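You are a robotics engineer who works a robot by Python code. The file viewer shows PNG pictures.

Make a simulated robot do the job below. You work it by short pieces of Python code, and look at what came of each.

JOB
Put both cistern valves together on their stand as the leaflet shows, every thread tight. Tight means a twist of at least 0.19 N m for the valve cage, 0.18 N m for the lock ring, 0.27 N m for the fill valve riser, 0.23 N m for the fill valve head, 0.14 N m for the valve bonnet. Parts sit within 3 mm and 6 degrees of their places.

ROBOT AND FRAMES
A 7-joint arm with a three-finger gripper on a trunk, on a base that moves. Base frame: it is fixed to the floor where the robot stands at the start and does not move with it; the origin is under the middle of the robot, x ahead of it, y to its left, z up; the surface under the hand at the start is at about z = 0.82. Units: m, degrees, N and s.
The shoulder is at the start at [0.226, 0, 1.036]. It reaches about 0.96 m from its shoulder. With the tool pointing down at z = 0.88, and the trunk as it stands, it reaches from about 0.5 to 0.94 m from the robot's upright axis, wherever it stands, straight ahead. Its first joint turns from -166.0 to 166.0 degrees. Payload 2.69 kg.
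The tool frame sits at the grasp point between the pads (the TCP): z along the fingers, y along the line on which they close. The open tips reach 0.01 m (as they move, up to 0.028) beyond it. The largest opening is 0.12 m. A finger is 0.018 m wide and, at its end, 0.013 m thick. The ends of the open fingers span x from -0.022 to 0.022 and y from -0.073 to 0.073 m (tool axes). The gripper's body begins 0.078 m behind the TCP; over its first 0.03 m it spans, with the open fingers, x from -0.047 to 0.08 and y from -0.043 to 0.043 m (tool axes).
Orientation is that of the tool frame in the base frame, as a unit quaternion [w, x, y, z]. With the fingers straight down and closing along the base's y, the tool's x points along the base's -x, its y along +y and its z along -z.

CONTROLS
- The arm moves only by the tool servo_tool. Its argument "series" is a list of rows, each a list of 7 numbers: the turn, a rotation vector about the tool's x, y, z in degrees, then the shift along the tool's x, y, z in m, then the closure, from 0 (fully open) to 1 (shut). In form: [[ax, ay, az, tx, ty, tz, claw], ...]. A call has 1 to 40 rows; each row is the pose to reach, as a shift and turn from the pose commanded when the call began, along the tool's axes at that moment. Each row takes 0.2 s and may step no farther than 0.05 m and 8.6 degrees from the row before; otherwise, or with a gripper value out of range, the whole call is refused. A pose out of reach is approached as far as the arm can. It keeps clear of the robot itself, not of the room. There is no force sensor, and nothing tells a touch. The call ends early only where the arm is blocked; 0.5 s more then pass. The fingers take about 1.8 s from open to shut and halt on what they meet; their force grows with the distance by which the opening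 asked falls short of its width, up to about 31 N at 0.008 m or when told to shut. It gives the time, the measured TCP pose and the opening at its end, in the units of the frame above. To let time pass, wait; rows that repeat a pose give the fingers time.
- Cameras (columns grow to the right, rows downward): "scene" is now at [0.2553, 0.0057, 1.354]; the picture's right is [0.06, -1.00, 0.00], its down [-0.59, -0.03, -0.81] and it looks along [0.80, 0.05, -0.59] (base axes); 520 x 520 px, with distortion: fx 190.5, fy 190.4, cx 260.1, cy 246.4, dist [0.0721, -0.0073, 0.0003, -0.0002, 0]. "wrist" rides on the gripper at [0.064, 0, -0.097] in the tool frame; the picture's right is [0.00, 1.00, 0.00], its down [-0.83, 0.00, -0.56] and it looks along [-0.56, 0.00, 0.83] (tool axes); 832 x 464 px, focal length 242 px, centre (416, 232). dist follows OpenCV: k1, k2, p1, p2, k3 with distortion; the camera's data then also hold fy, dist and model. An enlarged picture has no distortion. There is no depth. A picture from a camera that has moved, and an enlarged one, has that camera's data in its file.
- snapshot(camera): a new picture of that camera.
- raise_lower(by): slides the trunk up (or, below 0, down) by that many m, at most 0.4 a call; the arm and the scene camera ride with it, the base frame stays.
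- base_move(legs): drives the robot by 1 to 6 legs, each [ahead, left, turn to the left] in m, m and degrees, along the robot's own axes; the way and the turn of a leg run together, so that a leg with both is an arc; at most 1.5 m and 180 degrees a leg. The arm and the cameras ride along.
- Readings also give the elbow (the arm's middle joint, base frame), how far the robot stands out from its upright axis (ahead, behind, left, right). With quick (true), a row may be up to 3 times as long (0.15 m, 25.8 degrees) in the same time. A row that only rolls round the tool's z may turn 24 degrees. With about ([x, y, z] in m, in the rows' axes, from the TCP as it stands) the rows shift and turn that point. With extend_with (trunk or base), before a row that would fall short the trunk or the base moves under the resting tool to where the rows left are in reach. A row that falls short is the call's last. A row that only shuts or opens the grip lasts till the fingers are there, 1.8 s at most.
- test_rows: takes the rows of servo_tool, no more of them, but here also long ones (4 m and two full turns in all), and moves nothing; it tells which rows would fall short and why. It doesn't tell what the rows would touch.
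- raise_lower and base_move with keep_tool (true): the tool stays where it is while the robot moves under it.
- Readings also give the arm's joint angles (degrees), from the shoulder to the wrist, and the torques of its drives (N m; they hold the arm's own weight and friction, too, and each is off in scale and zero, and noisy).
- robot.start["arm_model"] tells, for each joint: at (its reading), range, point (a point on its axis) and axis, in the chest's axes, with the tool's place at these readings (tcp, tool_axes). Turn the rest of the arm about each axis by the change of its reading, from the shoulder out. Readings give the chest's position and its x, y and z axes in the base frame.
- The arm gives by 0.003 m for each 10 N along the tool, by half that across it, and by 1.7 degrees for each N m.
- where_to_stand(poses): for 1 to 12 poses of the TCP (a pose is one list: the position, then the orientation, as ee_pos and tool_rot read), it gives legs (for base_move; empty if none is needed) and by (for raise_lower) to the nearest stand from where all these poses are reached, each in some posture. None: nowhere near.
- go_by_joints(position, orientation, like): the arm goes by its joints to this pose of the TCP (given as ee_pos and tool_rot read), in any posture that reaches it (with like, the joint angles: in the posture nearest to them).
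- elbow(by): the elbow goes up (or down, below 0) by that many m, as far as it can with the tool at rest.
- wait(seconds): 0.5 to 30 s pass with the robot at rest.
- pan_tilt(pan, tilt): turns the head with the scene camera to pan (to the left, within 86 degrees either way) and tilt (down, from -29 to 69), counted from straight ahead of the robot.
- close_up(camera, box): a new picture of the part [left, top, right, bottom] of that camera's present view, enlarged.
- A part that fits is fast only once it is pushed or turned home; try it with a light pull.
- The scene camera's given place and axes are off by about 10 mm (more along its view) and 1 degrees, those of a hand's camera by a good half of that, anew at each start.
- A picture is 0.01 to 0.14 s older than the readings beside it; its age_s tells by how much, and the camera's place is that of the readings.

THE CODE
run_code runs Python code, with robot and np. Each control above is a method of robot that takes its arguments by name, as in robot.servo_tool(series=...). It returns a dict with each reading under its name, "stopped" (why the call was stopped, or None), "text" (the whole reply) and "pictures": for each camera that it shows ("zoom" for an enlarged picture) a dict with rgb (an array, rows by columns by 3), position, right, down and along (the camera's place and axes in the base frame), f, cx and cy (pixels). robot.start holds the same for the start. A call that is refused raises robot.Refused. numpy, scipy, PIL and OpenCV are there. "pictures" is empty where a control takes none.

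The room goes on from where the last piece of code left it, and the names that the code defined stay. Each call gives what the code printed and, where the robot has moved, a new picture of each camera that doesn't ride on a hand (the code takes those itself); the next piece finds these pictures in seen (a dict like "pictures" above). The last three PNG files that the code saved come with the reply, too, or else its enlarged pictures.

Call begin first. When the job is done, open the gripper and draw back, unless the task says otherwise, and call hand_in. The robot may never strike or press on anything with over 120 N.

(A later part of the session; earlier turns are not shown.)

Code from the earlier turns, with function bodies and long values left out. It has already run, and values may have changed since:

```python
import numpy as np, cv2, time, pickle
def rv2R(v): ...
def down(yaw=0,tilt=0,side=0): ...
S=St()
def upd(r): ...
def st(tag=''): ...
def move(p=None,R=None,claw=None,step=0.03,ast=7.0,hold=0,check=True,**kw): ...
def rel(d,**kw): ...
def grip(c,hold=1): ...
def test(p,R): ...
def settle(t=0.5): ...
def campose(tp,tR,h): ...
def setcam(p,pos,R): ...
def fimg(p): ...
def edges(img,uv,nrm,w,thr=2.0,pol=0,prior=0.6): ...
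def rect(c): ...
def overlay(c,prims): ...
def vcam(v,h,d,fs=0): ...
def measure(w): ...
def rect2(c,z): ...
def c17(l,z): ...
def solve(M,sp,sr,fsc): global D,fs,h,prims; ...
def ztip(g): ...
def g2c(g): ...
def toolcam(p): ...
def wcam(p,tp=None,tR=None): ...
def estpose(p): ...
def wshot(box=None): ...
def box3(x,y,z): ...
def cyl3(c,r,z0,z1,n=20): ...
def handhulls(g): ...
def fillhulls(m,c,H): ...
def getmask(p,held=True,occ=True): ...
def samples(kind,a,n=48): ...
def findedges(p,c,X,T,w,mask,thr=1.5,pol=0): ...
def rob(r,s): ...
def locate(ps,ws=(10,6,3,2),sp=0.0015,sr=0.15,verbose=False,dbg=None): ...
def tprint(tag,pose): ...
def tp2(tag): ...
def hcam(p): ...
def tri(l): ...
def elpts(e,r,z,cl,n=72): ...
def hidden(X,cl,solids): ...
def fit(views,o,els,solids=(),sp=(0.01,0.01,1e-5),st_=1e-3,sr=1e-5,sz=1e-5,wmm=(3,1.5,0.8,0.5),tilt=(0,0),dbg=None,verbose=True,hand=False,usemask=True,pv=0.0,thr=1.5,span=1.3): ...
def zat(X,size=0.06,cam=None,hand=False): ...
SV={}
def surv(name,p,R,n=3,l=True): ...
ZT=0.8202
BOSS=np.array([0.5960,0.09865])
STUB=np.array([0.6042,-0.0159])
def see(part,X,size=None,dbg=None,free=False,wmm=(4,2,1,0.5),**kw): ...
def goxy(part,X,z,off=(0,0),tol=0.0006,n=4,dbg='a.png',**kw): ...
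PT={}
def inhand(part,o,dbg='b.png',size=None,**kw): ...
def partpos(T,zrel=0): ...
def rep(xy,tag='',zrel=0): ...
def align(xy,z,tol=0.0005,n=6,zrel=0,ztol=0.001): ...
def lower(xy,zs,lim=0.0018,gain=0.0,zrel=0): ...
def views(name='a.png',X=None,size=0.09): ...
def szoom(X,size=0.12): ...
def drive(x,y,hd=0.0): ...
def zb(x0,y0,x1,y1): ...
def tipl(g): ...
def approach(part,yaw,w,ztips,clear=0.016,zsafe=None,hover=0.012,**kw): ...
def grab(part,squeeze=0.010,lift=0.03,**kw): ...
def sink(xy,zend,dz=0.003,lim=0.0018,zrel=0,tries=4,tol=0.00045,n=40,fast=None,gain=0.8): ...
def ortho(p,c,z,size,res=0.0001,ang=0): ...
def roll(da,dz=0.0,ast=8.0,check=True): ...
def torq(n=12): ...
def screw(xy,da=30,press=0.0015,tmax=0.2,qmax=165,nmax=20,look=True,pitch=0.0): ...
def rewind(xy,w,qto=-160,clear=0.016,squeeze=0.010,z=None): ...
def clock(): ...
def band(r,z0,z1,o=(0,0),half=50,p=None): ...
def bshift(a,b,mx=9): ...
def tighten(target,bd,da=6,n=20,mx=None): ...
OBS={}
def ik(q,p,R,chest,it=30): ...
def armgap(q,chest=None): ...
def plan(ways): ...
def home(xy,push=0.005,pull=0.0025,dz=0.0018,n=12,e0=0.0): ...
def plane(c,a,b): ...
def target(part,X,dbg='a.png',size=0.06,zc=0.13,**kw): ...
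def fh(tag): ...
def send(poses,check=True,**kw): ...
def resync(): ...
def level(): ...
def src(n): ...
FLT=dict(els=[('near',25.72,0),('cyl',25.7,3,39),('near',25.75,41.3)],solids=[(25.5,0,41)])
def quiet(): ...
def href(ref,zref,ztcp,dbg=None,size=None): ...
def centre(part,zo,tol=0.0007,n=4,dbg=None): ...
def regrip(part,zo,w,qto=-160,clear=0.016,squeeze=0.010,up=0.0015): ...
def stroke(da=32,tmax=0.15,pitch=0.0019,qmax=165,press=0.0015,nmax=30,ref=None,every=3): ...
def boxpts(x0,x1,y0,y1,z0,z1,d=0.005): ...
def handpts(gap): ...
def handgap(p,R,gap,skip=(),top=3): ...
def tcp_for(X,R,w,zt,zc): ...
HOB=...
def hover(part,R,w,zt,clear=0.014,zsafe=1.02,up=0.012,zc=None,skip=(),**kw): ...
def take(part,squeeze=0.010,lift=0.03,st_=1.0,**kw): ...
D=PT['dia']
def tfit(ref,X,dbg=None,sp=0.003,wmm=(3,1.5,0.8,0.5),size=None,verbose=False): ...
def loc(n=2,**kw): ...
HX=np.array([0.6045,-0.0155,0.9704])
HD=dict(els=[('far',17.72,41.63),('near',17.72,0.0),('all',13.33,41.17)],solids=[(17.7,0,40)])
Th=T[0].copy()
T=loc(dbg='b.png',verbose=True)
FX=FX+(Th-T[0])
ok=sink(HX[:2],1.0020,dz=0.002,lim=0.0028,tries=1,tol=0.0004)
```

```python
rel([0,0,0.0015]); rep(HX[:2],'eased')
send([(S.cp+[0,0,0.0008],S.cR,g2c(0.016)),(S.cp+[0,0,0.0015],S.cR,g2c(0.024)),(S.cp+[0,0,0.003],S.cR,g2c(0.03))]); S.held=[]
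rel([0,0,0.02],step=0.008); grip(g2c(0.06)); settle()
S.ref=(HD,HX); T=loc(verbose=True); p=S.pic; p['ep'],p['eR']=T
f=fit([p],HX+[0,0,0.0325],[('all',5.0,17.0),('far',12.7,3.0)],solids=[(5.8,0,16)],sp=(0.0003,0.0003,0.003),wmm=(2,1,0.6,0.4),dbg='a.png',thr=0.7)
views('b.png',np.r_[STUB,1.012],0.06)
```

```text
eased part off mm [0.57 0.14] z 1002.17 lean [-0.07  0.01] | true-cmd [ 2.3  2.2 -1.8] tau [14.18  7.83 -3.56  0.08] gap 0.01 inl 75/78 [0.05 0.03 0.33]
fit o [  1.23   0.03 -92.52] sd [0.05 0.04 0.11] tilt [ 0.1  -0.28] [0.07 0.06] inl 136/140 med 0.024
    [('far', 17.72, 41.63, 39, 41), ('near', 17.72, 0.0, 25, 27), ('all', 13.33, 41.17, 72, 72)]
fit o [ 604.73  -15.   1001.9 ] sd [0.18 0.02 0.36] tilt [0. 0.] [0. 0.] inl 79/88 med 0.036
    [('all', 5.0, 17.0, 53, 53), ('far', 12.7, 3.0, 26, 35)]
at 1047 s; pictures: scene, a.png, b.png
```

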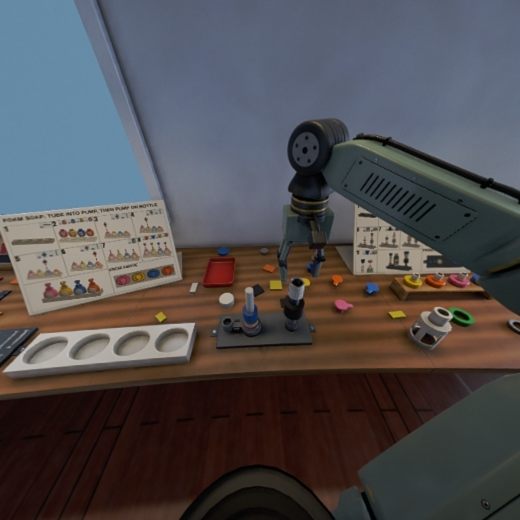

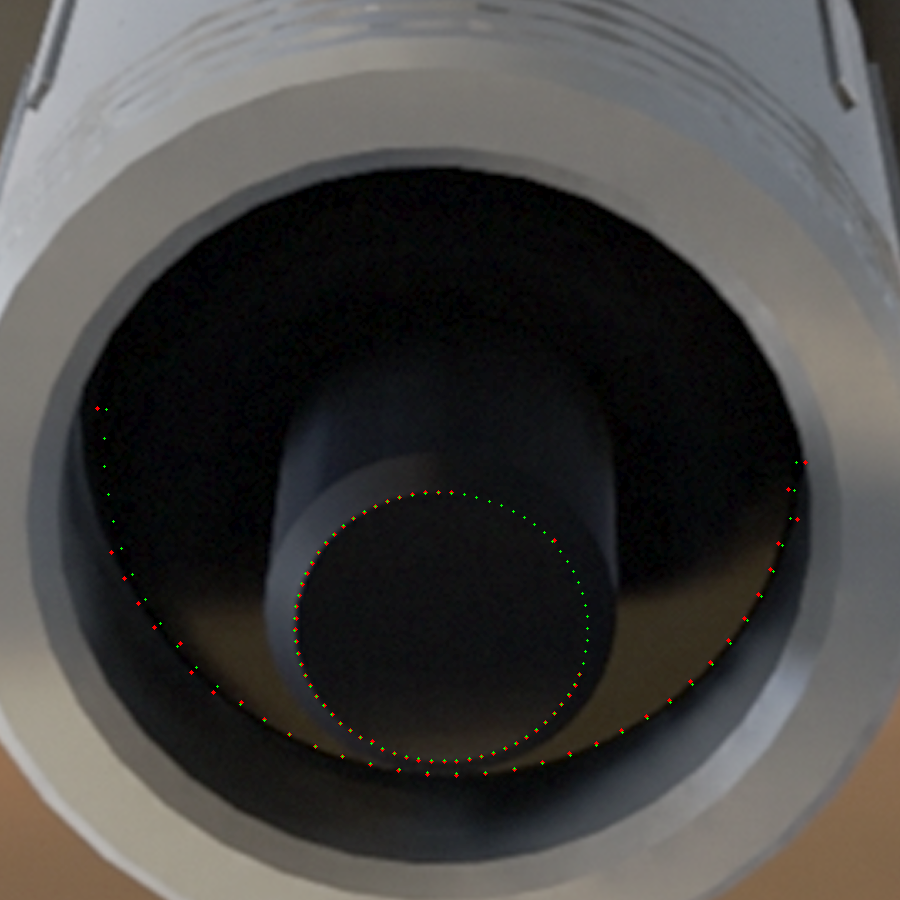

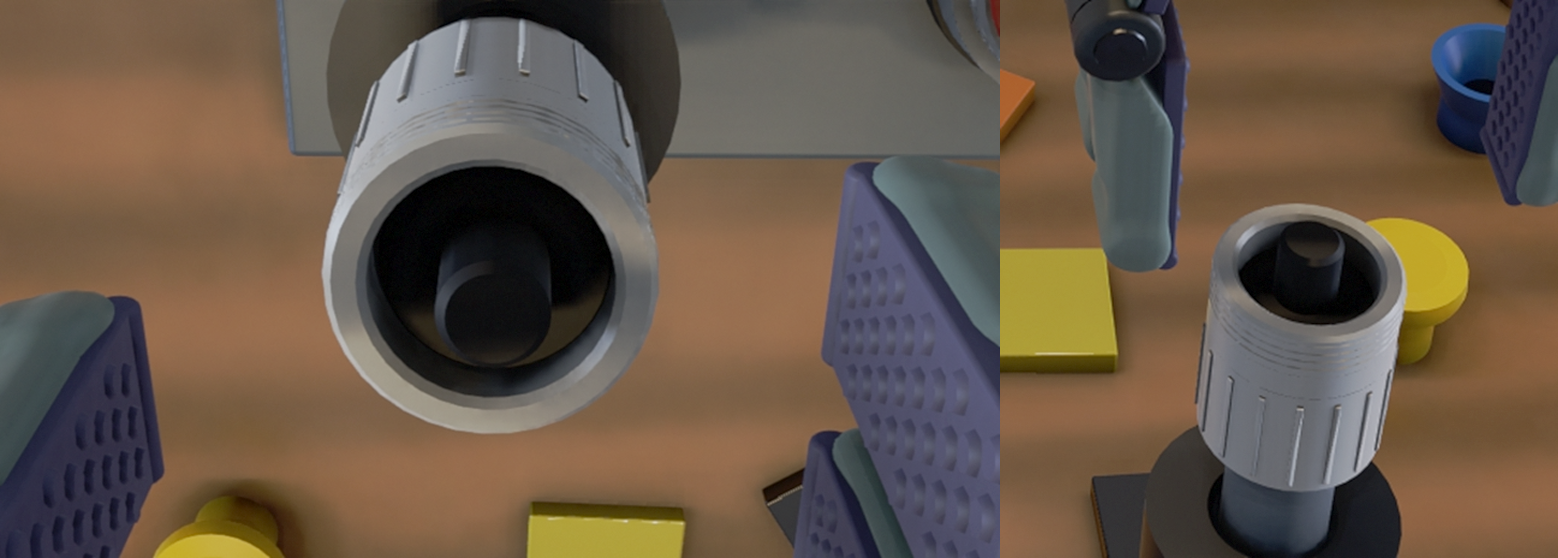

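```python
S.ref=None; OBS['fill']=(STUB,0.03,1.02); HOB['fill']=(STUB,0.019,1.02)
move([S.cp[0],S.cp[1],1.09]); 
plan([([0.56,-0.27,1.06],down(4)),([0.593,-0.364,1.02],down(4)),([0.593,-0.364,0.92],down(4))])
grip(g2c(0.1))
a=surv('c1',[0.55,-0.30,1.04],down(4),l=False)
b=surv('c2',[0.57,-0.364,1.01],down(4),l=False)
w,s=views('a.png',[0.593,-0.364,0.88],0.16)
c=surv('c3',[0.593,-0.30,1.01],down(-70),l=False)
w,s=views('b.png',[0.593,-0.364,0.88],0.16)
```

```text
at [ 0.56 -0.27  1.06] q [  97.  104.  -62.   97.  108. -115.    5.] err 0.000 gap (0.244, 'wrist', 'cage')
  at [ 0.593 -0.364  1.02 ] q [  92.  101.  -69.   80.   98. -112.  -11.] err 0.000 gap (0.195, 'wrist', 'cage')
  at [ 0.593 -0.364  0.92 ] q [  95.   93.  -75.   88.   92. -105.   -9.] err 0.000 gap (0.095, 'wrist', 'cage')
  worst (0.095, 'wrist', 'cage')
[ 102.7  107.5  -69.4   96.8  111.2 -107.1   -2. ] [0.2079, -0.278, 1.1579]
[  98.1  105.   -74.9   85.4  104.8 -105.8  -11.2] [0.233, -0.2877, 1.1328]
[ 97.4 111.9 -79.1  92.9 113.1 -99.   70.9] [0.2391, -0.2694, 1.1735]
at 1055 s; pictures: scene, a.png, b.png
```

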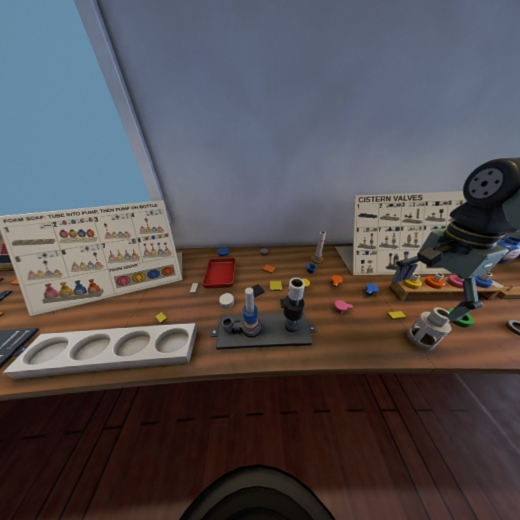

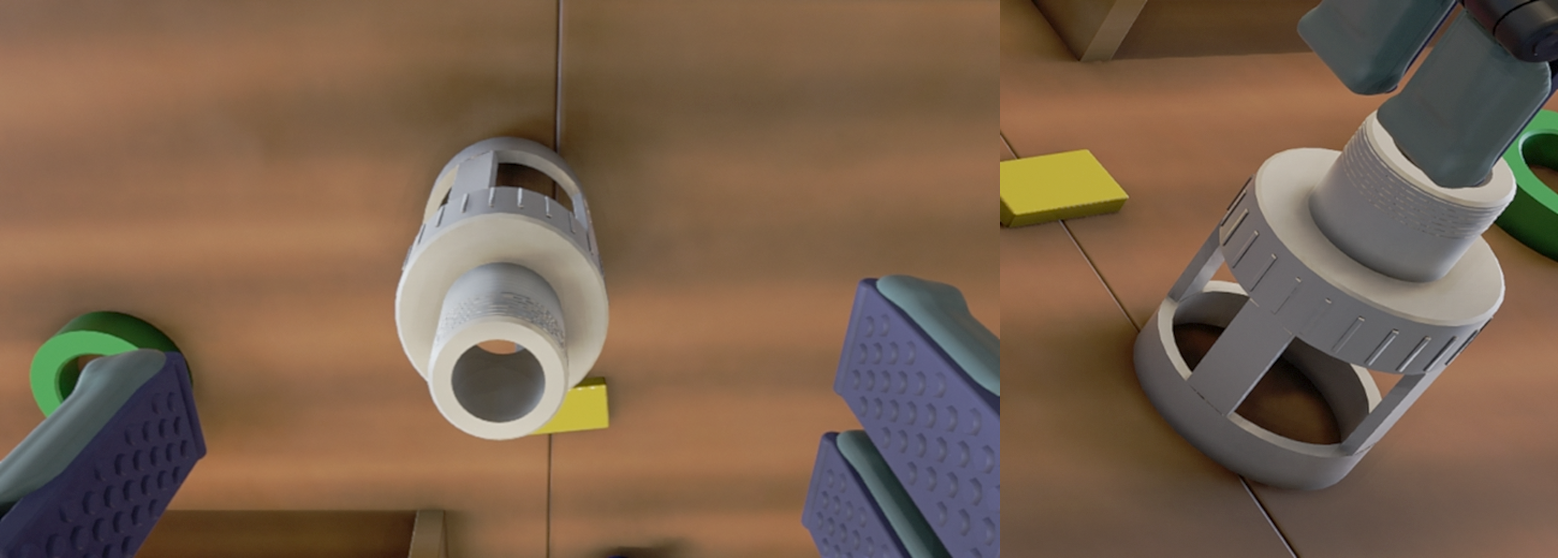

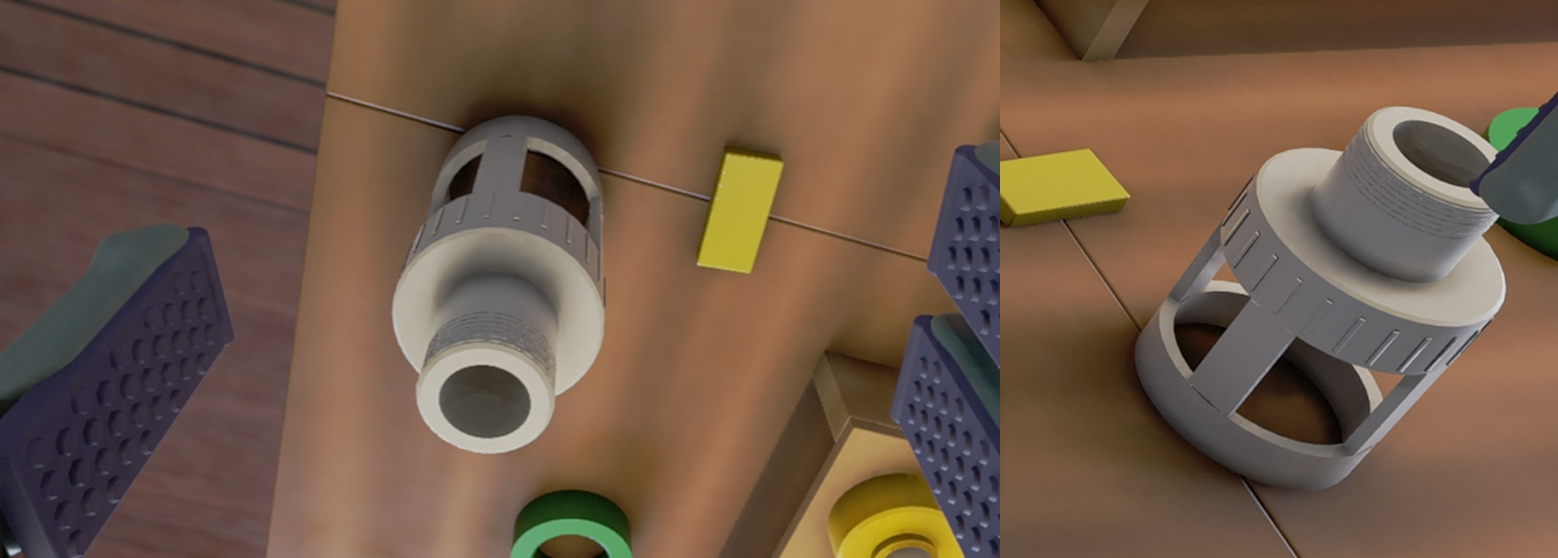

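```python
V=[SV[k] for k in ('c1','c2','c3')]
f=fit(V,[0.593,-0.364,ZT],[('far',15.8,116.5),('all',11,117.3),('near',27.5,0)],sr=0.001,sz=[0.003,0.003,1e-5],pv=0.0006,wmm=(5,3,1.5,0.8,0.5))
o=f['o']; e=f['els']
f=fit(V,o,list(e)+[('near',27.3,83),('far',27.3,83),('cyl',27.5,3,14),('cyl',16,88,100)],solids=[(15.8,80,116),(27,66,82)],sr=0.001,sz=[0.003,0.003,1e-5,0.005,0.005,1e-5,1e-5],pv=0.0006,wmm=(4,2.5,1.5,0.8,0.5),dbg='a.png')
```

```text
fit o [ 593.9  -364.21  820.2 ] sd [0.37 0.36 0.  ] tilt [0. 0.] [0. 0.] inl 389/408 med 0.029
    [('far', 16.02, 116.8, 108, 115), ('all', 10.61, 117.72, 216, 216), ('near', 27.92, 0.0, 65, 77)]
fit o [ 593.89 -364.22  820.2 ] sd [0.36 0.36 0.  ] tilt [0. 0.] [0. 0.] inl 687/752 med 0.043
    [('far', 16.01, 116.81, 107, 115), ('all', 10.61, 117.72, 216, 216), ('near', 27.92, 0.0, 66, 76), ('near', 28.02, 83.0, 79, 84), ('far', 27.96, 82.99, 73, 74), ('cyl', 27.96, 3.0, 84, 96), ('cyl', 15.99, 88.0, 62, 91)]
at 1055 s; pictures: a.png
```

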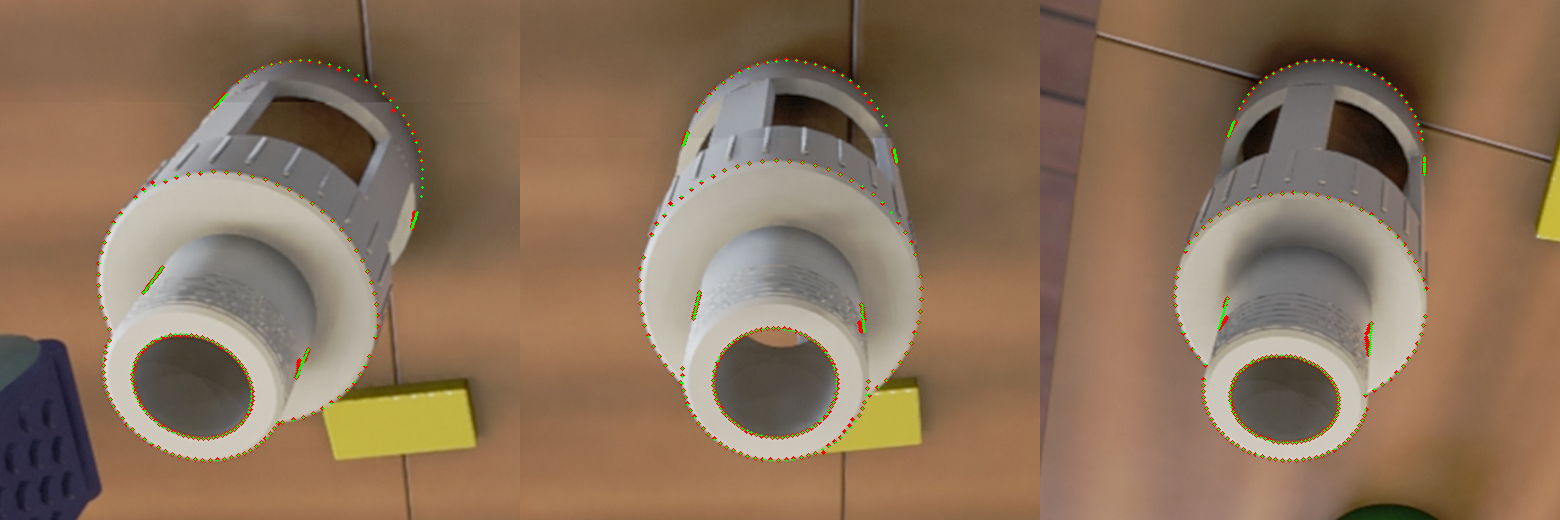

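```python
C=PT['cage']=dict(o=f['o'].copy(),els=[('far',16.0,116.8),('all',10.6,117.7),('near',27.92,0),('near',28.0,83.0),('far',27.97,83.0)],solids=[(15.8,80,116),(27.6,64,82)])
OBS.pop('cage')
move([0.594,-0.364,1.01],down(4),claw=g2c(0.074))
hover(C,down(4),0.056,0.064,clear=0.018,zsafe=0.98,zc=0.074)
f=take(C,st_=1.0)
views('c.png',S.p-[0,0,0.03],0.14)
```

```text
hand gap [(0.2619, 'knuckle2', 'fillfloat'), (0.264, 'link2', 'fillfloat'), (0.2644, 'rear', 'cleaf0')]
  at [ 0.594 -0.364  0.98 ] q [  95.  104.  -78.   84.  103. -103.  -11.] err 0.000 gap (0.26, 'upper', 'flush')
  at [ 0.594 -0.364  0.912] q [ 97.  99. -82.  89.  98. -98. -10.] err 0.000 gap (0.26, 'upper', 'flush')
  worst (0.26, 'upper', 'flush')
fit o [ 593.73 -364.69  820.2 ] sd [0.02 0.02 0.  ] tilt [0. 0.] [0. 0.] inl 170/183 med 0.041
    [('far', 15.99, 116.8, 39, 41), ('all', 10.7, 117.7, 67, 72), ('near', 27.83, 0.0, 21, 21), ('near', 27.96, 83.0, 16, 21), ('far', 27.95, 83.0, 27, 28)]
  offset mm [-0.03 -0.27 -0.79]
q [  95.2  103.8  -78.6   84.   103.2 -102.5  -10.8]
fit o [ 593.5  -364.28  820.2 ] sd [0.02 0.02 0.  ] tilt [0. 0.] [0. 0.] inl 160/176 med 0.040
    [('far', 15.9, 116.8, 39, 41), ('all', 10.67, 117.7, 59, 69), ('near', 27.69, 0.0, 23, 23), ('near', 27.84, 83.0, 18, 20), ('far', 27.77, 83.0, 21, 23)]
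  offset mm [-0.27 -3.38  0.06]
fit o [ 593.09 -363.71  820.2 ] sd [0.02 0.02 0.  ] tilt [0. 0.] [0. 0.] inl 166/178 med 0.040
    [('far', 15.85, 116.8, 41, 41), ('all', 10.65, 117.7, 62, 69), ('near', 27.59, 0.0, 22, 22), ('near', 27.75, 83.0, 17, 20), ('far', 27.72, 83.0, 24, 26)]
  offset mm [ 0.    1.22 -0.86]
fit o [ 593.88 -364.51  820.2 ] sd [0.02 0.02 0.  ] tilt [0. 0.] [0. 0.] inl 166/178 med 0.040
    [('far', 15.93, 116.8, 41, 41), ('all', 10.69, 117.7, 59, 67), ('near', 27.74, 0.0, 23, 23), ('near', 27.9, 83.0, 18, 21), ('far', 27.79, 83.0, 25, 26)]
  offset mm [ 0.13 -0.12 -0.36]
expected in hand [  0.08  -0.72 -91.99] [-0.37  0.02]
gap 0.055
 t=1064 p [ 0.5937 -0.3626  0.9414] yaw 3.8 err mm [ 0.1  3.8 -0.3] deg [ 0.47 -0.21 -0.22] gap 0.0550 q [  96.   100.3  -80.1   86.9  100.3 -100.3   -9.7] stop None
fit o [  0.38  -0.35 -91.95] sd [0.05 0.08 0.05] tilt [-0.49 -0.06] [0.04 0.03] inl 152/159 med 0.069
    [('far', 16.0, 116.8, 41, 41), ('all', 10.6, 117.7, 67, 70), ('near', 27.92, 0.0, 22, 22), ('near', 28.0, 83.0, 17, 19), ('far', 27.97, 83.0, 5, 7)]
at 1064 s; pictures: scene, a.png, b.png, c.png
```

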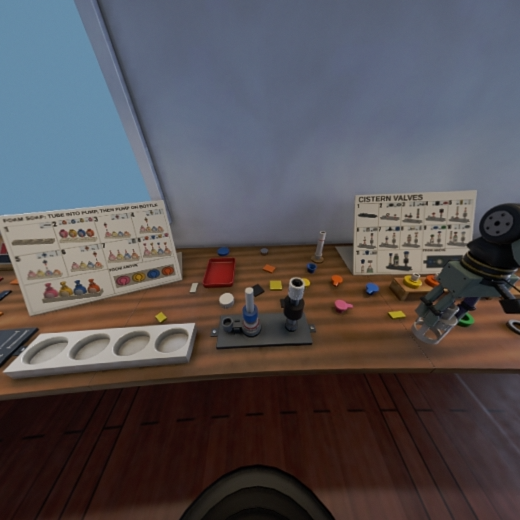

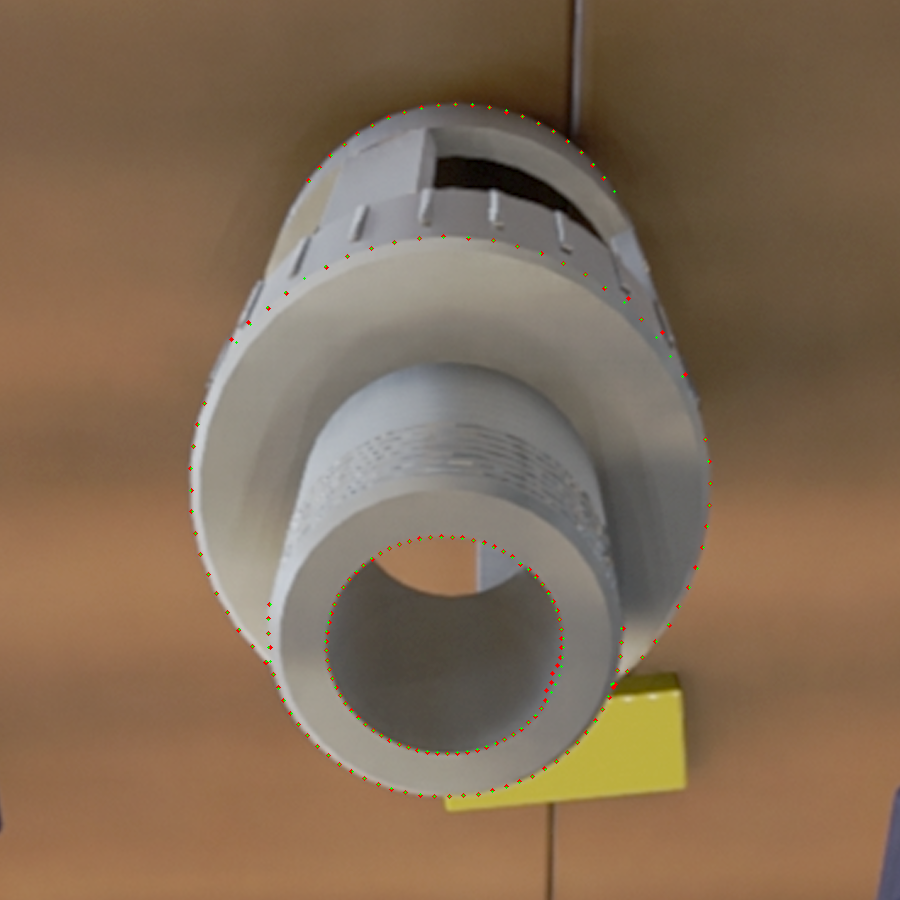

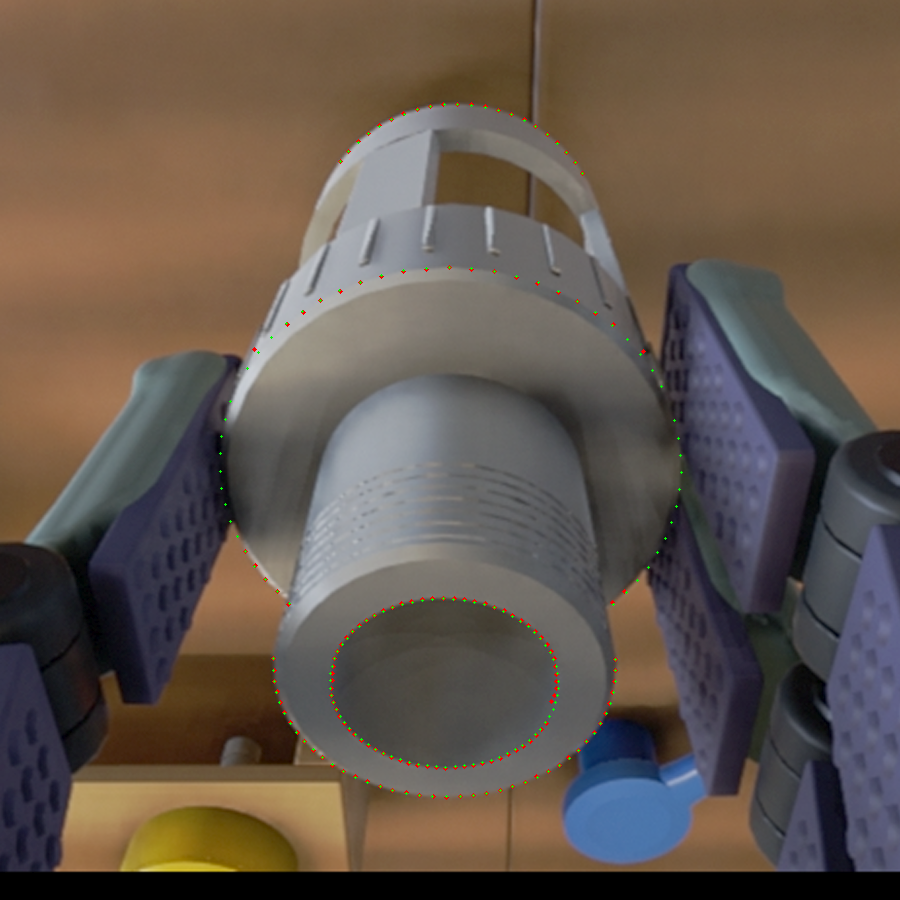

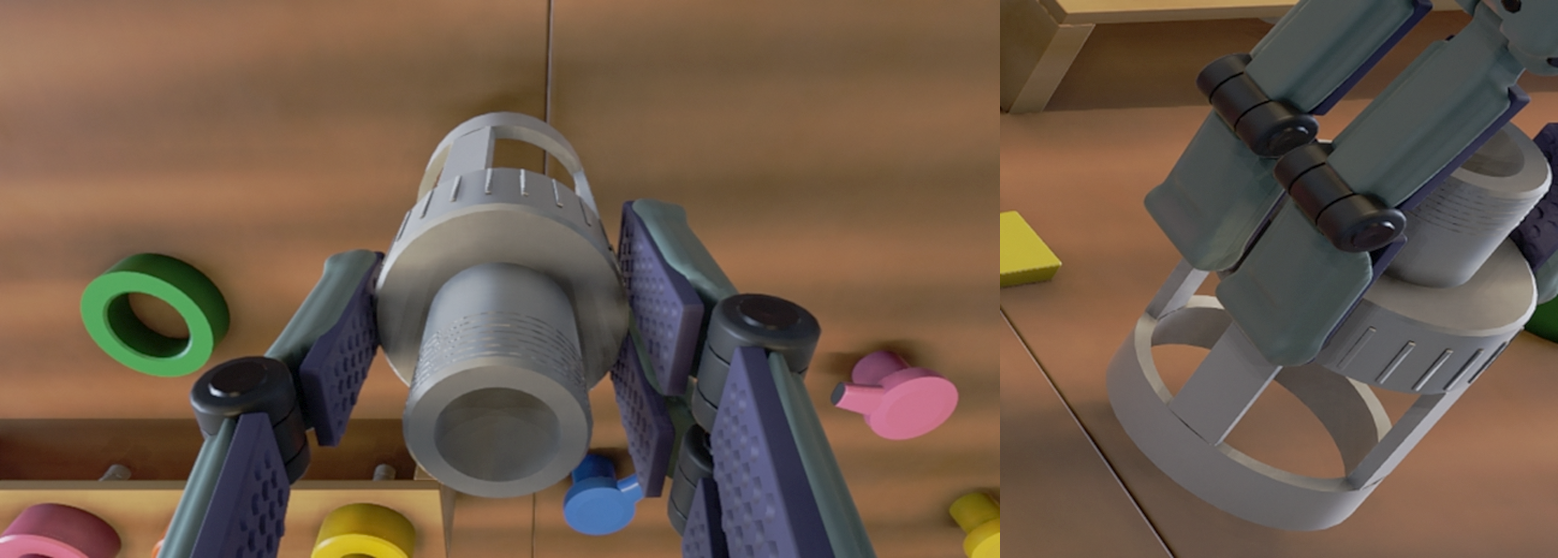

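```python
move([S.cp[0],S.cp[1],1.145],step=0.025)
plan([([0.635,-0.05,1.145],down(4)),([0.635,0.10,1.145],down(4)),([0.596,0.0987,1.10],down(4)),([0.596,0.0987,0.95],down(4))])
move([0.635,-0.05,1.145]); move([0.640,0.102,1.135]); move([0.640,0.102,1.11],step=0.015); settle(); resync(); st()
f=inhand(C,S.ho,tilt=tuple(S.ht),st_=1,dbg=None)
rep(BOSS)
LT3=dict(els=[('far',9.85,123.85),('all',8.5,125.3),('cyl',10.05,60,118),('all',19.95,50.0)],solids=[(10,0,123)])
p=zat(np.r_[BOSS,0.96],0.1); p['ep'],p['eR']=S.T
f=fit([p],np.r_[BOSS,0.8673],LT3['els'],LT3['solids'],sp=(0.003,0.003,0.002),st_=1.0,sz=[0.001,0.001,1e-5,0.001],sr=[1e-5,0.0005,1e-5,1e-5],dbg='a.png')
```

```text
FELL SHORT? ["out of reach, approached as far as the arm can: row 8 (row 8: the arm would meet the robot's body; short by 0.01 m and 0.0 degrees)"]
 t=1066 p [ 0.595  -0.3668  1.112 ] yaw 3.9 err mm [  1.4  -0.4 -33. ] deg [ 0.46 -0.1  -0.1 ] gap 0.0550 q [  88.9  112.6  -70.9   67.6  105.9 -115.2  -16.2] stop None
Traceback (most recent call last):
  File "code131", line 1, in <module>
    move([S.cp[0],S.cp[1],1.145],step=0.025)
    ~~~~^^^^^^^^^^^^^^^^^^^^^^^^^^^^^^^^^^^^
Stop: short
at 1066 s; pictures: scene
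```

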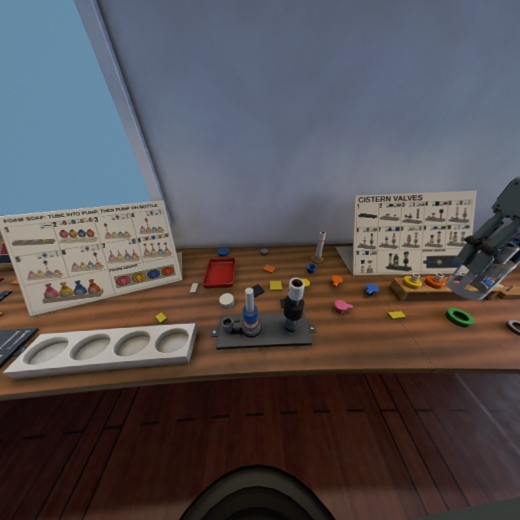

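```python
resync(); print(S.cp)
print(test([0.635,-0.17,1.11],down(4)), test([0.635,-0.12,1.14],down(4)))
move([0.635,-0.17,1.11],down(4)); move([0.635,-0.12,1.14]); st(); print(S.r['elbow'])
plan([([0.64,0.10,1.14],down(4)),([0.596,0.0987,1.10],down(4)),([0.596,0.0987,0.95],down(4))])
move([0.640,0.102,1.14]); move([0.640,0.102,1.11],step=0.015); settle(); resync(); st()
f=inhand(C,S.ho,tilt=tuple(S.ht),st_=1,dbg=None)
rep(BOSS)
LT3=dict(els=[('far',9.85,123.85),('all',8.5,125.3),('cyl',10.05,60,118),('all',19.95,50.0)],solids=[(10,0,123)])
p=zat(np.r_[BOSS,0.96],0.1); p['ep'],p['eR']=S.T
f=fit([p],np.r_[BOSS,0.8673],LT3['els'],LT3['solids'],sp=(0.003,0.003,0.002),st_=1.0,sz=[0.001,0.001,1e-5,0.001],sr=[1e-5,0.0005,1e-5,1e-5],dbg='a.png')
```

```text
[ 0.5951 -0.3672  1.1116]
every row is in reach would fall short: row 1 (row 1: the arm would meet the robot's body; short by 0.241 m and 0.0 degrees; another posture of the arm reaches the last pose; with extend_with the robot looks for a place from which the rows are in reach)
FELL SHORT? ["out of reach, approached as far as the arm can: row 2 (row 2: the arm would meet the robot's body; short by 0.009 m and 0.0 degrees)"]
 t=1069 p [ 0.6318 -0.1257  1.1355] yaw 3.9 err mm [-3.2 -5.7 -4.5] deg [-0.34 -0.01 -0.1 ] gap 0.0550 q [  79.7  115.4  -60.9   92.5  119.2 -114.9   23.4] stop None
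Traceback (most recent call last):
  File "code132", line 3, in <module>
    move([0.635,-0.17,1.11],down(4)); move([0.635,-0.12,1.14]); st(); print(S.r['elbow'])
                                      ~~~~^^^^^^^^^^^^^^^^^^^^
Stop: short
at 1069 s; pictures: scene
```

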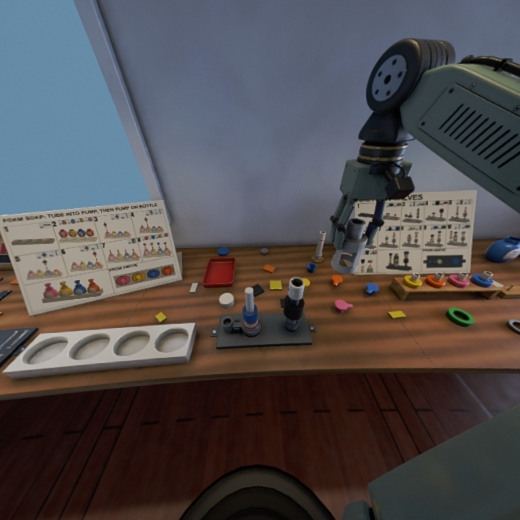

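```python
print(S.r['elbow'],S.q)
resync(); move([0.66,-0.12,1.115],down(4)); 
r=upd(robot.elbow(by=0.06)); print(r['text'][:200]); print(S.r['elbow'],S.q); resync()
for p in ([0.69,-0.03,1.12],[0.66,0.10,1.12],[0.596,0.0987,1.11]): print(p,test(p,down(4)))
```

```text
[0.3379, -0.2396, 1.2076] [  79.7  115.4  -60.9   92.5  119.2 -114.9   23.4]
time: 1070.3
ee_pos: [0.6608, -0.1193, 1.1148]
tool_rot: [0.003, -0.035, 0.999, 0.001]
finger_gap: 0.055
joint angles: [75.8, 113.7, -64.0, 90.9, 116.5, -112.9, 23.5]
joint torques: [-0.58, 15.49, 8.0
[0.3561, -0.2407, 1.1939] [  75.8  113.7  -64.    90.9  116.5 -112.9   23.5]
[0.69, -0.03, 1.12] every row is in reach
[0.66, 0.1, 1.12] every row is in reach
[0.596, 0.0987, 1.11] every row is in reach
at 1070 s; pictures: scene
```

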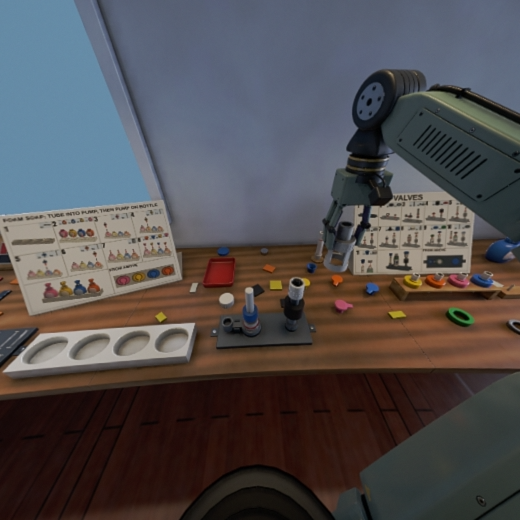

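```python
move([0.69,-0.06,1.118],down(4)); move([0.685,0.05,1.118]); move([0.642,0.102,1.11],step=0.02); settle(); resync(); st()
f=inhand(C,S.ho,tilt=tuple(S.ht),st_=1,dbg=None)
rep(BOSS)
LT3=dict(els=[('far',9.85,123.85),('all',8.5,125.3),('cyl',10.05,60,118),('all',19.95,50.0)],solids=[(10,0,123)])
p=zat(np.r_[BOSS,0.96],0.1); p['ep'],p['eR']=S.T
f=fit([p],np.r_[BOSS,0.8673],LT3['els'],LT3['solids'],sp=(0.003,0.003,0.002),st_=1.0,sz=[0.001,0.001,1e-5,0.001],sr=[1e-5,0.0005,1e-5,1e-5],dbg='a.png')
views('b.png',np.r_[BOSS,0.99],0.15)
```

```text
t=1074 p [0.6455 0.1012 1.1104] yaw 3.9 err mm [0.7 0.1 0.4] deg [ 0.03 -0.1  -0.15] gap 0.0550 q [  55.9  118.4  -63.5  101.5  124.5 -107.    55. ] stop None
fit o [  0.44  -0.37 -91.96] sd [0.05 0.08 0.05] tilt [-0.51 -0.06] [0.04 0.03] inl 156/162 med 0.060
    [('far', 16.0, 116.8, 41, 41), ('all', 10.6, 117.7, 72, 72), ('near', 27.92, 0.0, 22, 22), ('near', 28.0, 83.0, 17, 20), ('far', 27.97, 83.0, 4, 7)]
 part off mm [48.38  3.61] z 1020.07 lean [-0.11  0.63] | true-cmd [-0.9  1.7  2. ] tau [13.92  7.78 -5.21 -0.05] gap 0.055 inl 123/141 [0.15 0.17 0.18]
fit o [595.35 101.15 871.42] sd [0.07 0.07 0.76] tilt [ 0.77 -0.11] [0.04 0.06] inl 121/185 med 0.098
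    [('far', 9.85, 122.53, 18, 24), ('all', 9.0, 127.88, 36, 57), ('cyl', 10.05, 60.0, 1, 32), ('all', 19.95, 49.67, 66, 72)]
at 1074 s; pictures: scene, a.png, b.png
```

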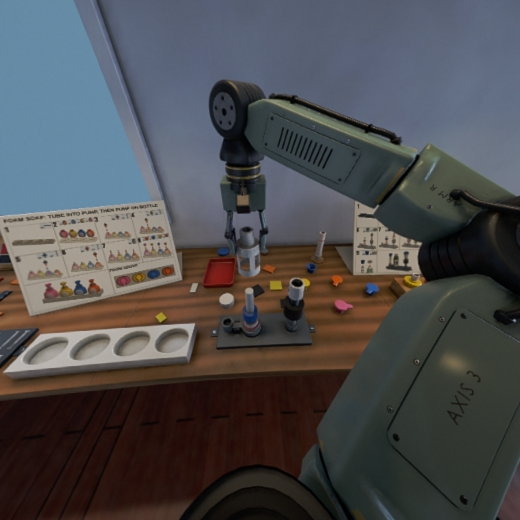

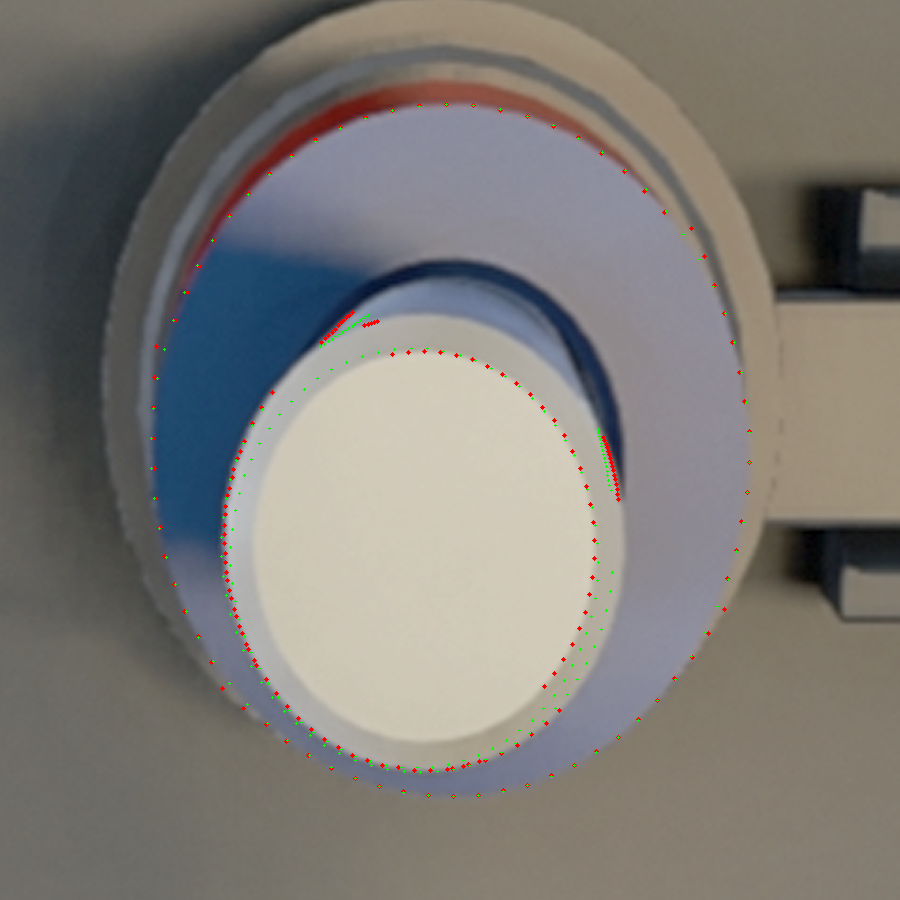

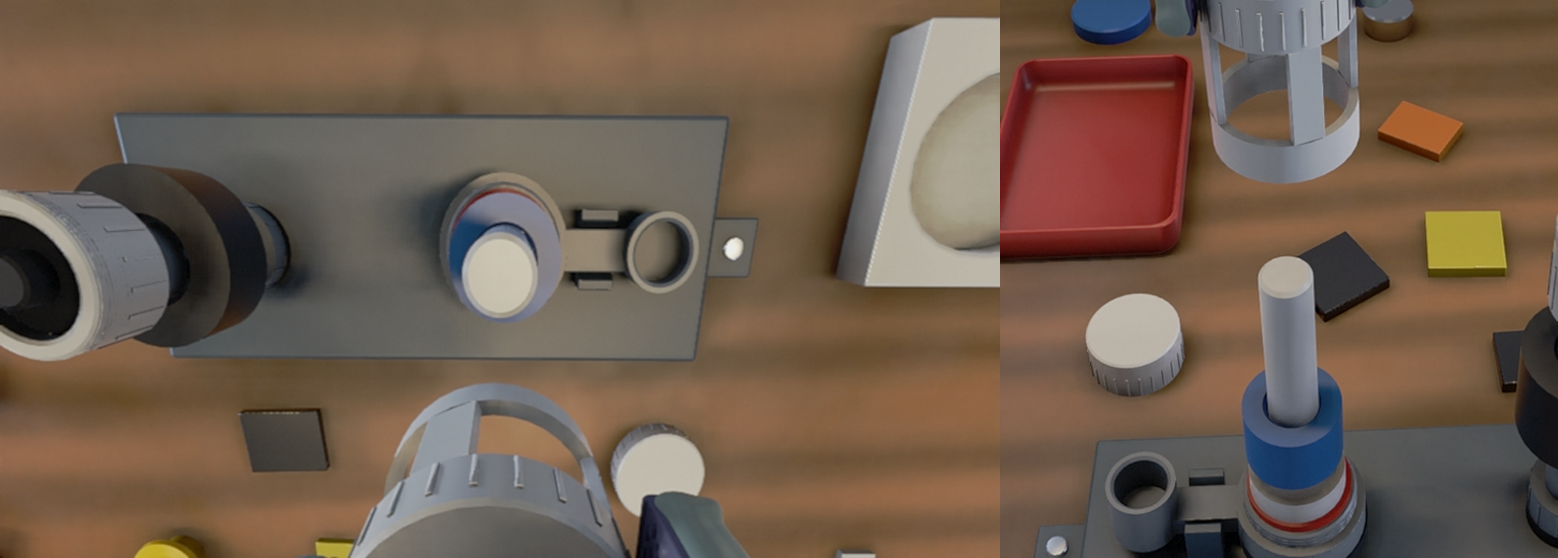

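```python
f=fit([p],[0.5958,0.0998,0.8673],[('all',10.0,123.85),('all',8.5,125.3)],sp=(0.003,0.003,0.001),wmm=(1.0,0.7,0.5,0.3),dbg='a.png')
f2=fit([p],[0.5958,0.0995,0.842],[('all',27.5,14.0)],solids=[(20,40,76)],sp=(0.003,0.003,0.001),wmm=(2,1,0.5))
move([BOSS[0]+0.001,BOSS[1]-0.001,1.105],rv2R([0.55,0.05,0])@S.cR,step=0.015)
LP=np.array([0.5960,0.0992])
align(LP,1.003,tol=0.001,n=3)
rel([0,0,-0.045],step=0.012); align(LP,0.958,tol=0.001,n=3)
rel([0,0,-0.030],step=0.01); align(LP,0.928,tol=0.0006,n=4,ztol=0.002)
views('b.png',np.r_[BOSS,0.94],0.15)
```

```text
fit o [594.84  99.83 870.13] sd [0.02 0.01 0.22] tilt [0. 0.] [0. 0.] inl 139/142 med 0.010
    [('all', 10.0, 123.85, 67, 70), ('all', 8.5, 125.3, 72, 72)]
fit o [595.1   99.16 843.36] sd [0.03 0.03 0.27] tilt [0. 0.] [0. 0.] inl 51/70 med 0.086
    [('all', 27.5, 14.0, 51, 70)]
align part off mm [ 0.7  -0.03] z 1013.55 lean [0.23 0.15] | true-cmd [-0.2  1.3  0.5] tau [12.21  6.72 -5.07  0.  ] gap 0.055 inl 68/76 [0.19 0.17 0.16]
align part off mm [-0.81  0.13] z 1001.95 lean [0.23 0.24] | true-cmd [-1.1  1.6 -0.5] tau [11.81  7.5  -5.69 -0.04] gap 0.055 inl 65/72 [0.19 0.17 0.15]
align part off mm [0.33 0.24] z 1002.92 lean [0.23 0.19] | true-cmd [-0.7  1.7 -0.6] tau [13.53  7.12 -5.68 -0.02] gap 0.055 inl 65/73 [0.18 0.17 0.15]
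align part off mm [-0.03 -1.27] z 957.72 lean [0.14 0.24] | true-cmd [-1.2  0.3 -0.8] tau [12.23  7.67 -5.85 -0.12] gap 0.055 inl 52/64 [0.18 0.15 0.13]
align part off mm [0.79 0.1 ] z 957.87 lean [0.19 0.22] | true-cmd [-0.4  0.4 -0.7] tau [12.44  7.63 -5.99 -0.03] gap 0.055 inl 57/65 [0.18 0.15 0.12]
align part off mm [0.7  0.97] z 927.95 lean [0.18 0.2 ] | true-cmd [-0.5  1.2 -0.6] tau [12.44  8.41 -4.82 -0.09] gap 0.055 inl 43/57 [0.19 0.13 0.11]
align part off mm [ 0.74 -0.06] z 927.59 lean [0.18 0.19] | true-cmd [ 0.3  1.1 -0.9] tau [12.78  7.88 -4.83 -0.05] gap 0.055 inl 46/57 [0.19 0.13 0.11]
align part off mm [ 0.72 -0.08] z 927.63 lean [0.18 0.2 ] | true-cmd [ 1.   1.1 -0.9] tau [13.25  7.93 -4.84 -0.04] gap 0.055 inl 45/57 [0.19 0.13 0.11]
align part off mm [-1.34 -0.21] z 927.57 lean [0.09 0.2 ] | true-cmd [-0.6  0.9 -1. ] tau [12.76  7.72 -4.89  0.05] gap 0.055 inl 43/54 [0.21 0.13 0.11]
at 1081 s; pictures: scene, a.png, b.png
```

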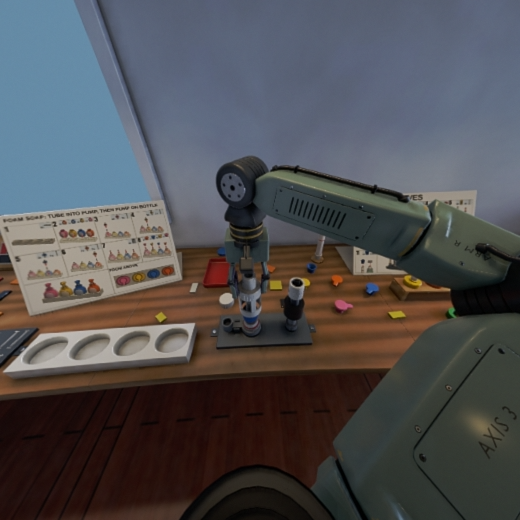

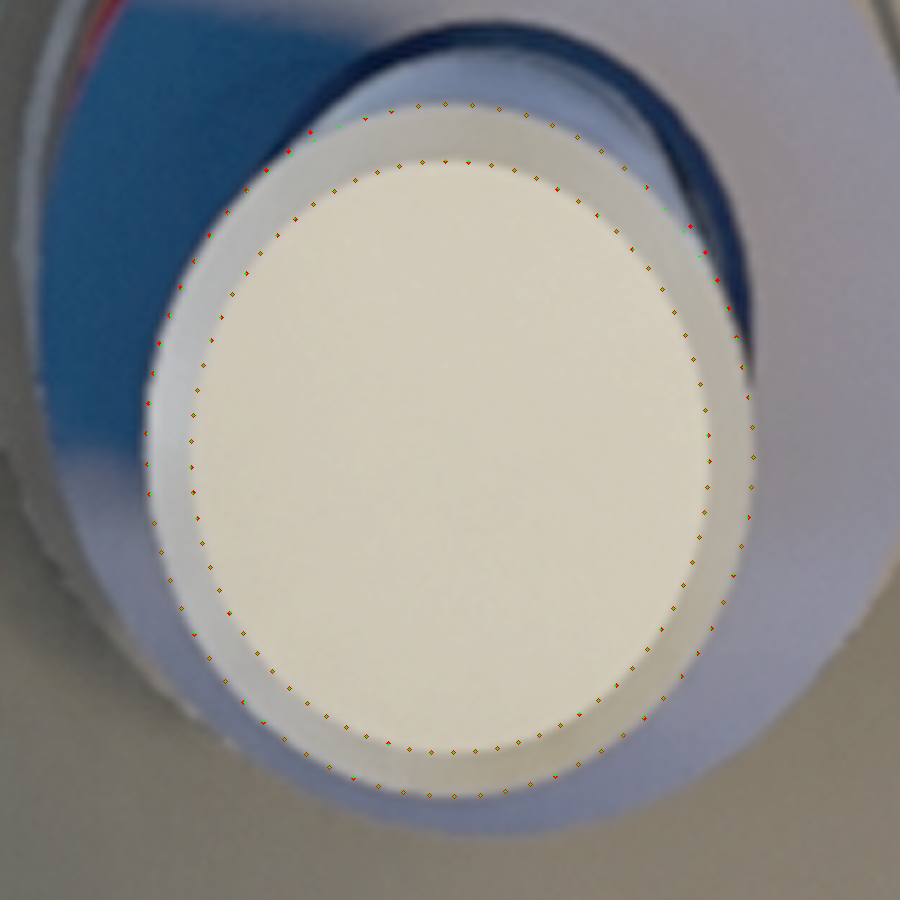

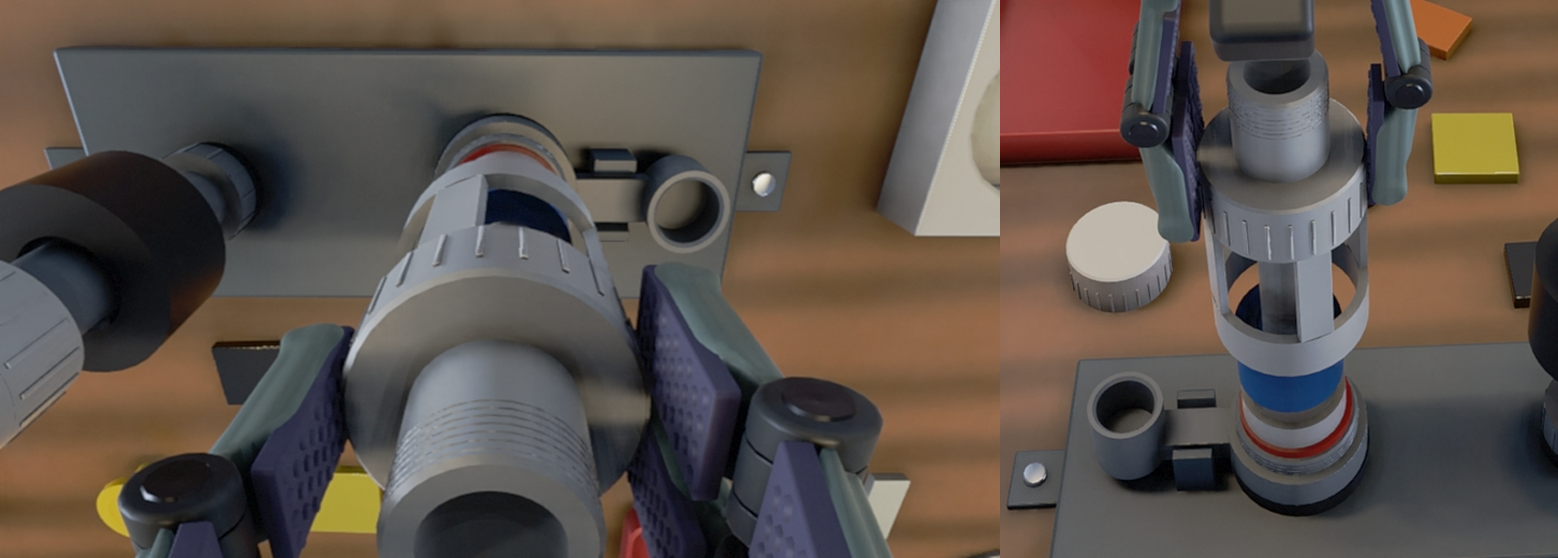

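```python
LP=np.array([0.5958,0.0991])
ok=sink(LP,0.900,dz=0.003,lim=0.0028,tries=2,tol=0.0005); print(ok)
if ok: ok=sink(np.array([0.5959,0.0989]),0.874,dz=0.005,lim=0.0028,tries=1,tol=0.0005); print(ok)
views('b.png',np.r_[BOSS,0.92],0.15)
```

```text
to 924.6 part off mm [-1.85  1.07] z 925.69 lean [0.18 0.21] | true-cmd [-2.1  2.1  0.2] tau [12.19  7.8  -4.89  0.01] gap 0.055 inl 44/53 [0.17 0.13 0.11]
to 921.6 part off mm [ 0.33 -1.05] z 921.95 lean [0.2 0.2] | true-cmd [-1.4  0.8 -0.6] tau [12.51  7.9  -4.53 -0.07] gap 0.055 inl 44/54 [0.16 0.13 0.11]
to 918.6 part off mm [ 0.6  -0.23] z 919.07 lean [0.2  0.19] | true-cmd [-1.1  0.7 -0.5] tau [12.6   7.52 -4.56  0.03] gap 0.055 inl 41/54 [0.19 0.13 0.11]
to 915.6 part off mm [ 0.55 -0.42] z 916.67 lean [0.18 0.3 ] | true-cmd [-0.7  0.7  0.1] tau [13.15  7.76 -5.28 -0.03] gap 0.055 inl 41/51 [0.17 0.13 0.11]
to 912.6 part off mm [0.01 0.48] z 912.87 lean [0.19 0.23] | true-cmd [-0.8  1.5 -0.7] tau [12.61  7.92 -5.14  0.  ] gap 0.055 inl 42/51 [0.17 0.13 0.1 ]
to 909.6 part off mm [-0.41  0.76] z 909.25 lean [0.23 0.19] | true-cmd [-1.2  1.7 -1.3] tau [12.5   7.87 -4.56  0.  ] gap 0.055 inl 42/49 [0.17 0.13 0.1 ]
to 906.6 part off mm [-0.26  0.82] z 907.03 lean [0.22 0.22] | true-cmd [-1.   2.4 -0.5] tau [12.72  8.41 -5.12 -0.02] gap 0.055 inl 41/45 [0.19 0.13 0.1 ]
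to 903.6 part off mm [-0.11 -0.17] z 903.96 lean [0.23 0.23] | true-cmd [-0.9  2.1 -0.6] tau [12.06  8.39 -4.52 -0.05] gap 0.055 inl 48/52 [0.19 0.12 0.09]
to 900.6 part off mm [-0.08  0.17] z 901.26 lean [0.21 0.26] | true-cmd [-0.9  2.5 -0.3] tau [11.82  7.99 -4.03 -0.06] gap 0.055 inl 48/52 [0.19 0.12 0.09]
to 900.0 part off mm [-0.26  0.23] z 901.26 lean [0.21 0.26] | true-cmd [-1.1  2.6  0.3] tau [12.18  7.93 -5.51 -0.02] gap 0.055 inl 48/52 [0.21 0.12 0.09]
True
to 896.3 part off mm [-0.38  0.16] z 895.35 lean [0.23 0.22] | true-cmd [-1.   2.2 -0.6] tau [12.5   7.8  -4.47  0.03] gap 0.055 inl 49/55 [0.19 0.12 0.09]
to 891.3 part off mm [ 0.02 -1.41] z 889.86 lean [0.19 0.23] | true-cmd [-0.7  0.7 -1.1] tau [12.88  7.78 -4.1  -0.06] gap 0.055 inl 57/57 [0.18 0.12 0.08]
to 886.3 part off mm [0.26 0.41] z 883.93 lean [0.21 0.18] | true-cmd [-0.4  1.3 -2. ] tau [12.36  8.67 -4.2  -0.02] gap 0.055 inl 60/60 [0.17 0.11 0.08]
to 881.3 part off mm [-0.62  0.54] z 879.47 lean [0.12 0.25] | true-cmd [-1.4  1.5 -1.5] tau [12.66  8.1  -4.54 -0.08] gap 0.055 inl 58/58 [0.18 0.11 0.08]
to 876.3 part off mm [0.14 0.62] z 874.40 lean [0.22 0.25] | true-cmd [-1.   2.1 -1.6] tau [12.93  7.87 -4.34  0.01] gap 0.055 inl 59/59 [0.16 0.11 0.08]
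to 874.0 part off mm [ 0.4 -0.1] z 871.50 lean [0.23 0.19] | true-cmd [-0.7  1.7 -2.2] tau [12.84  7.98 -5.32  0.15] gap 0.055 inl 56/56 [0.18 0.11 0.08]
True
at 1092 s; pictures: scene, b.png
```

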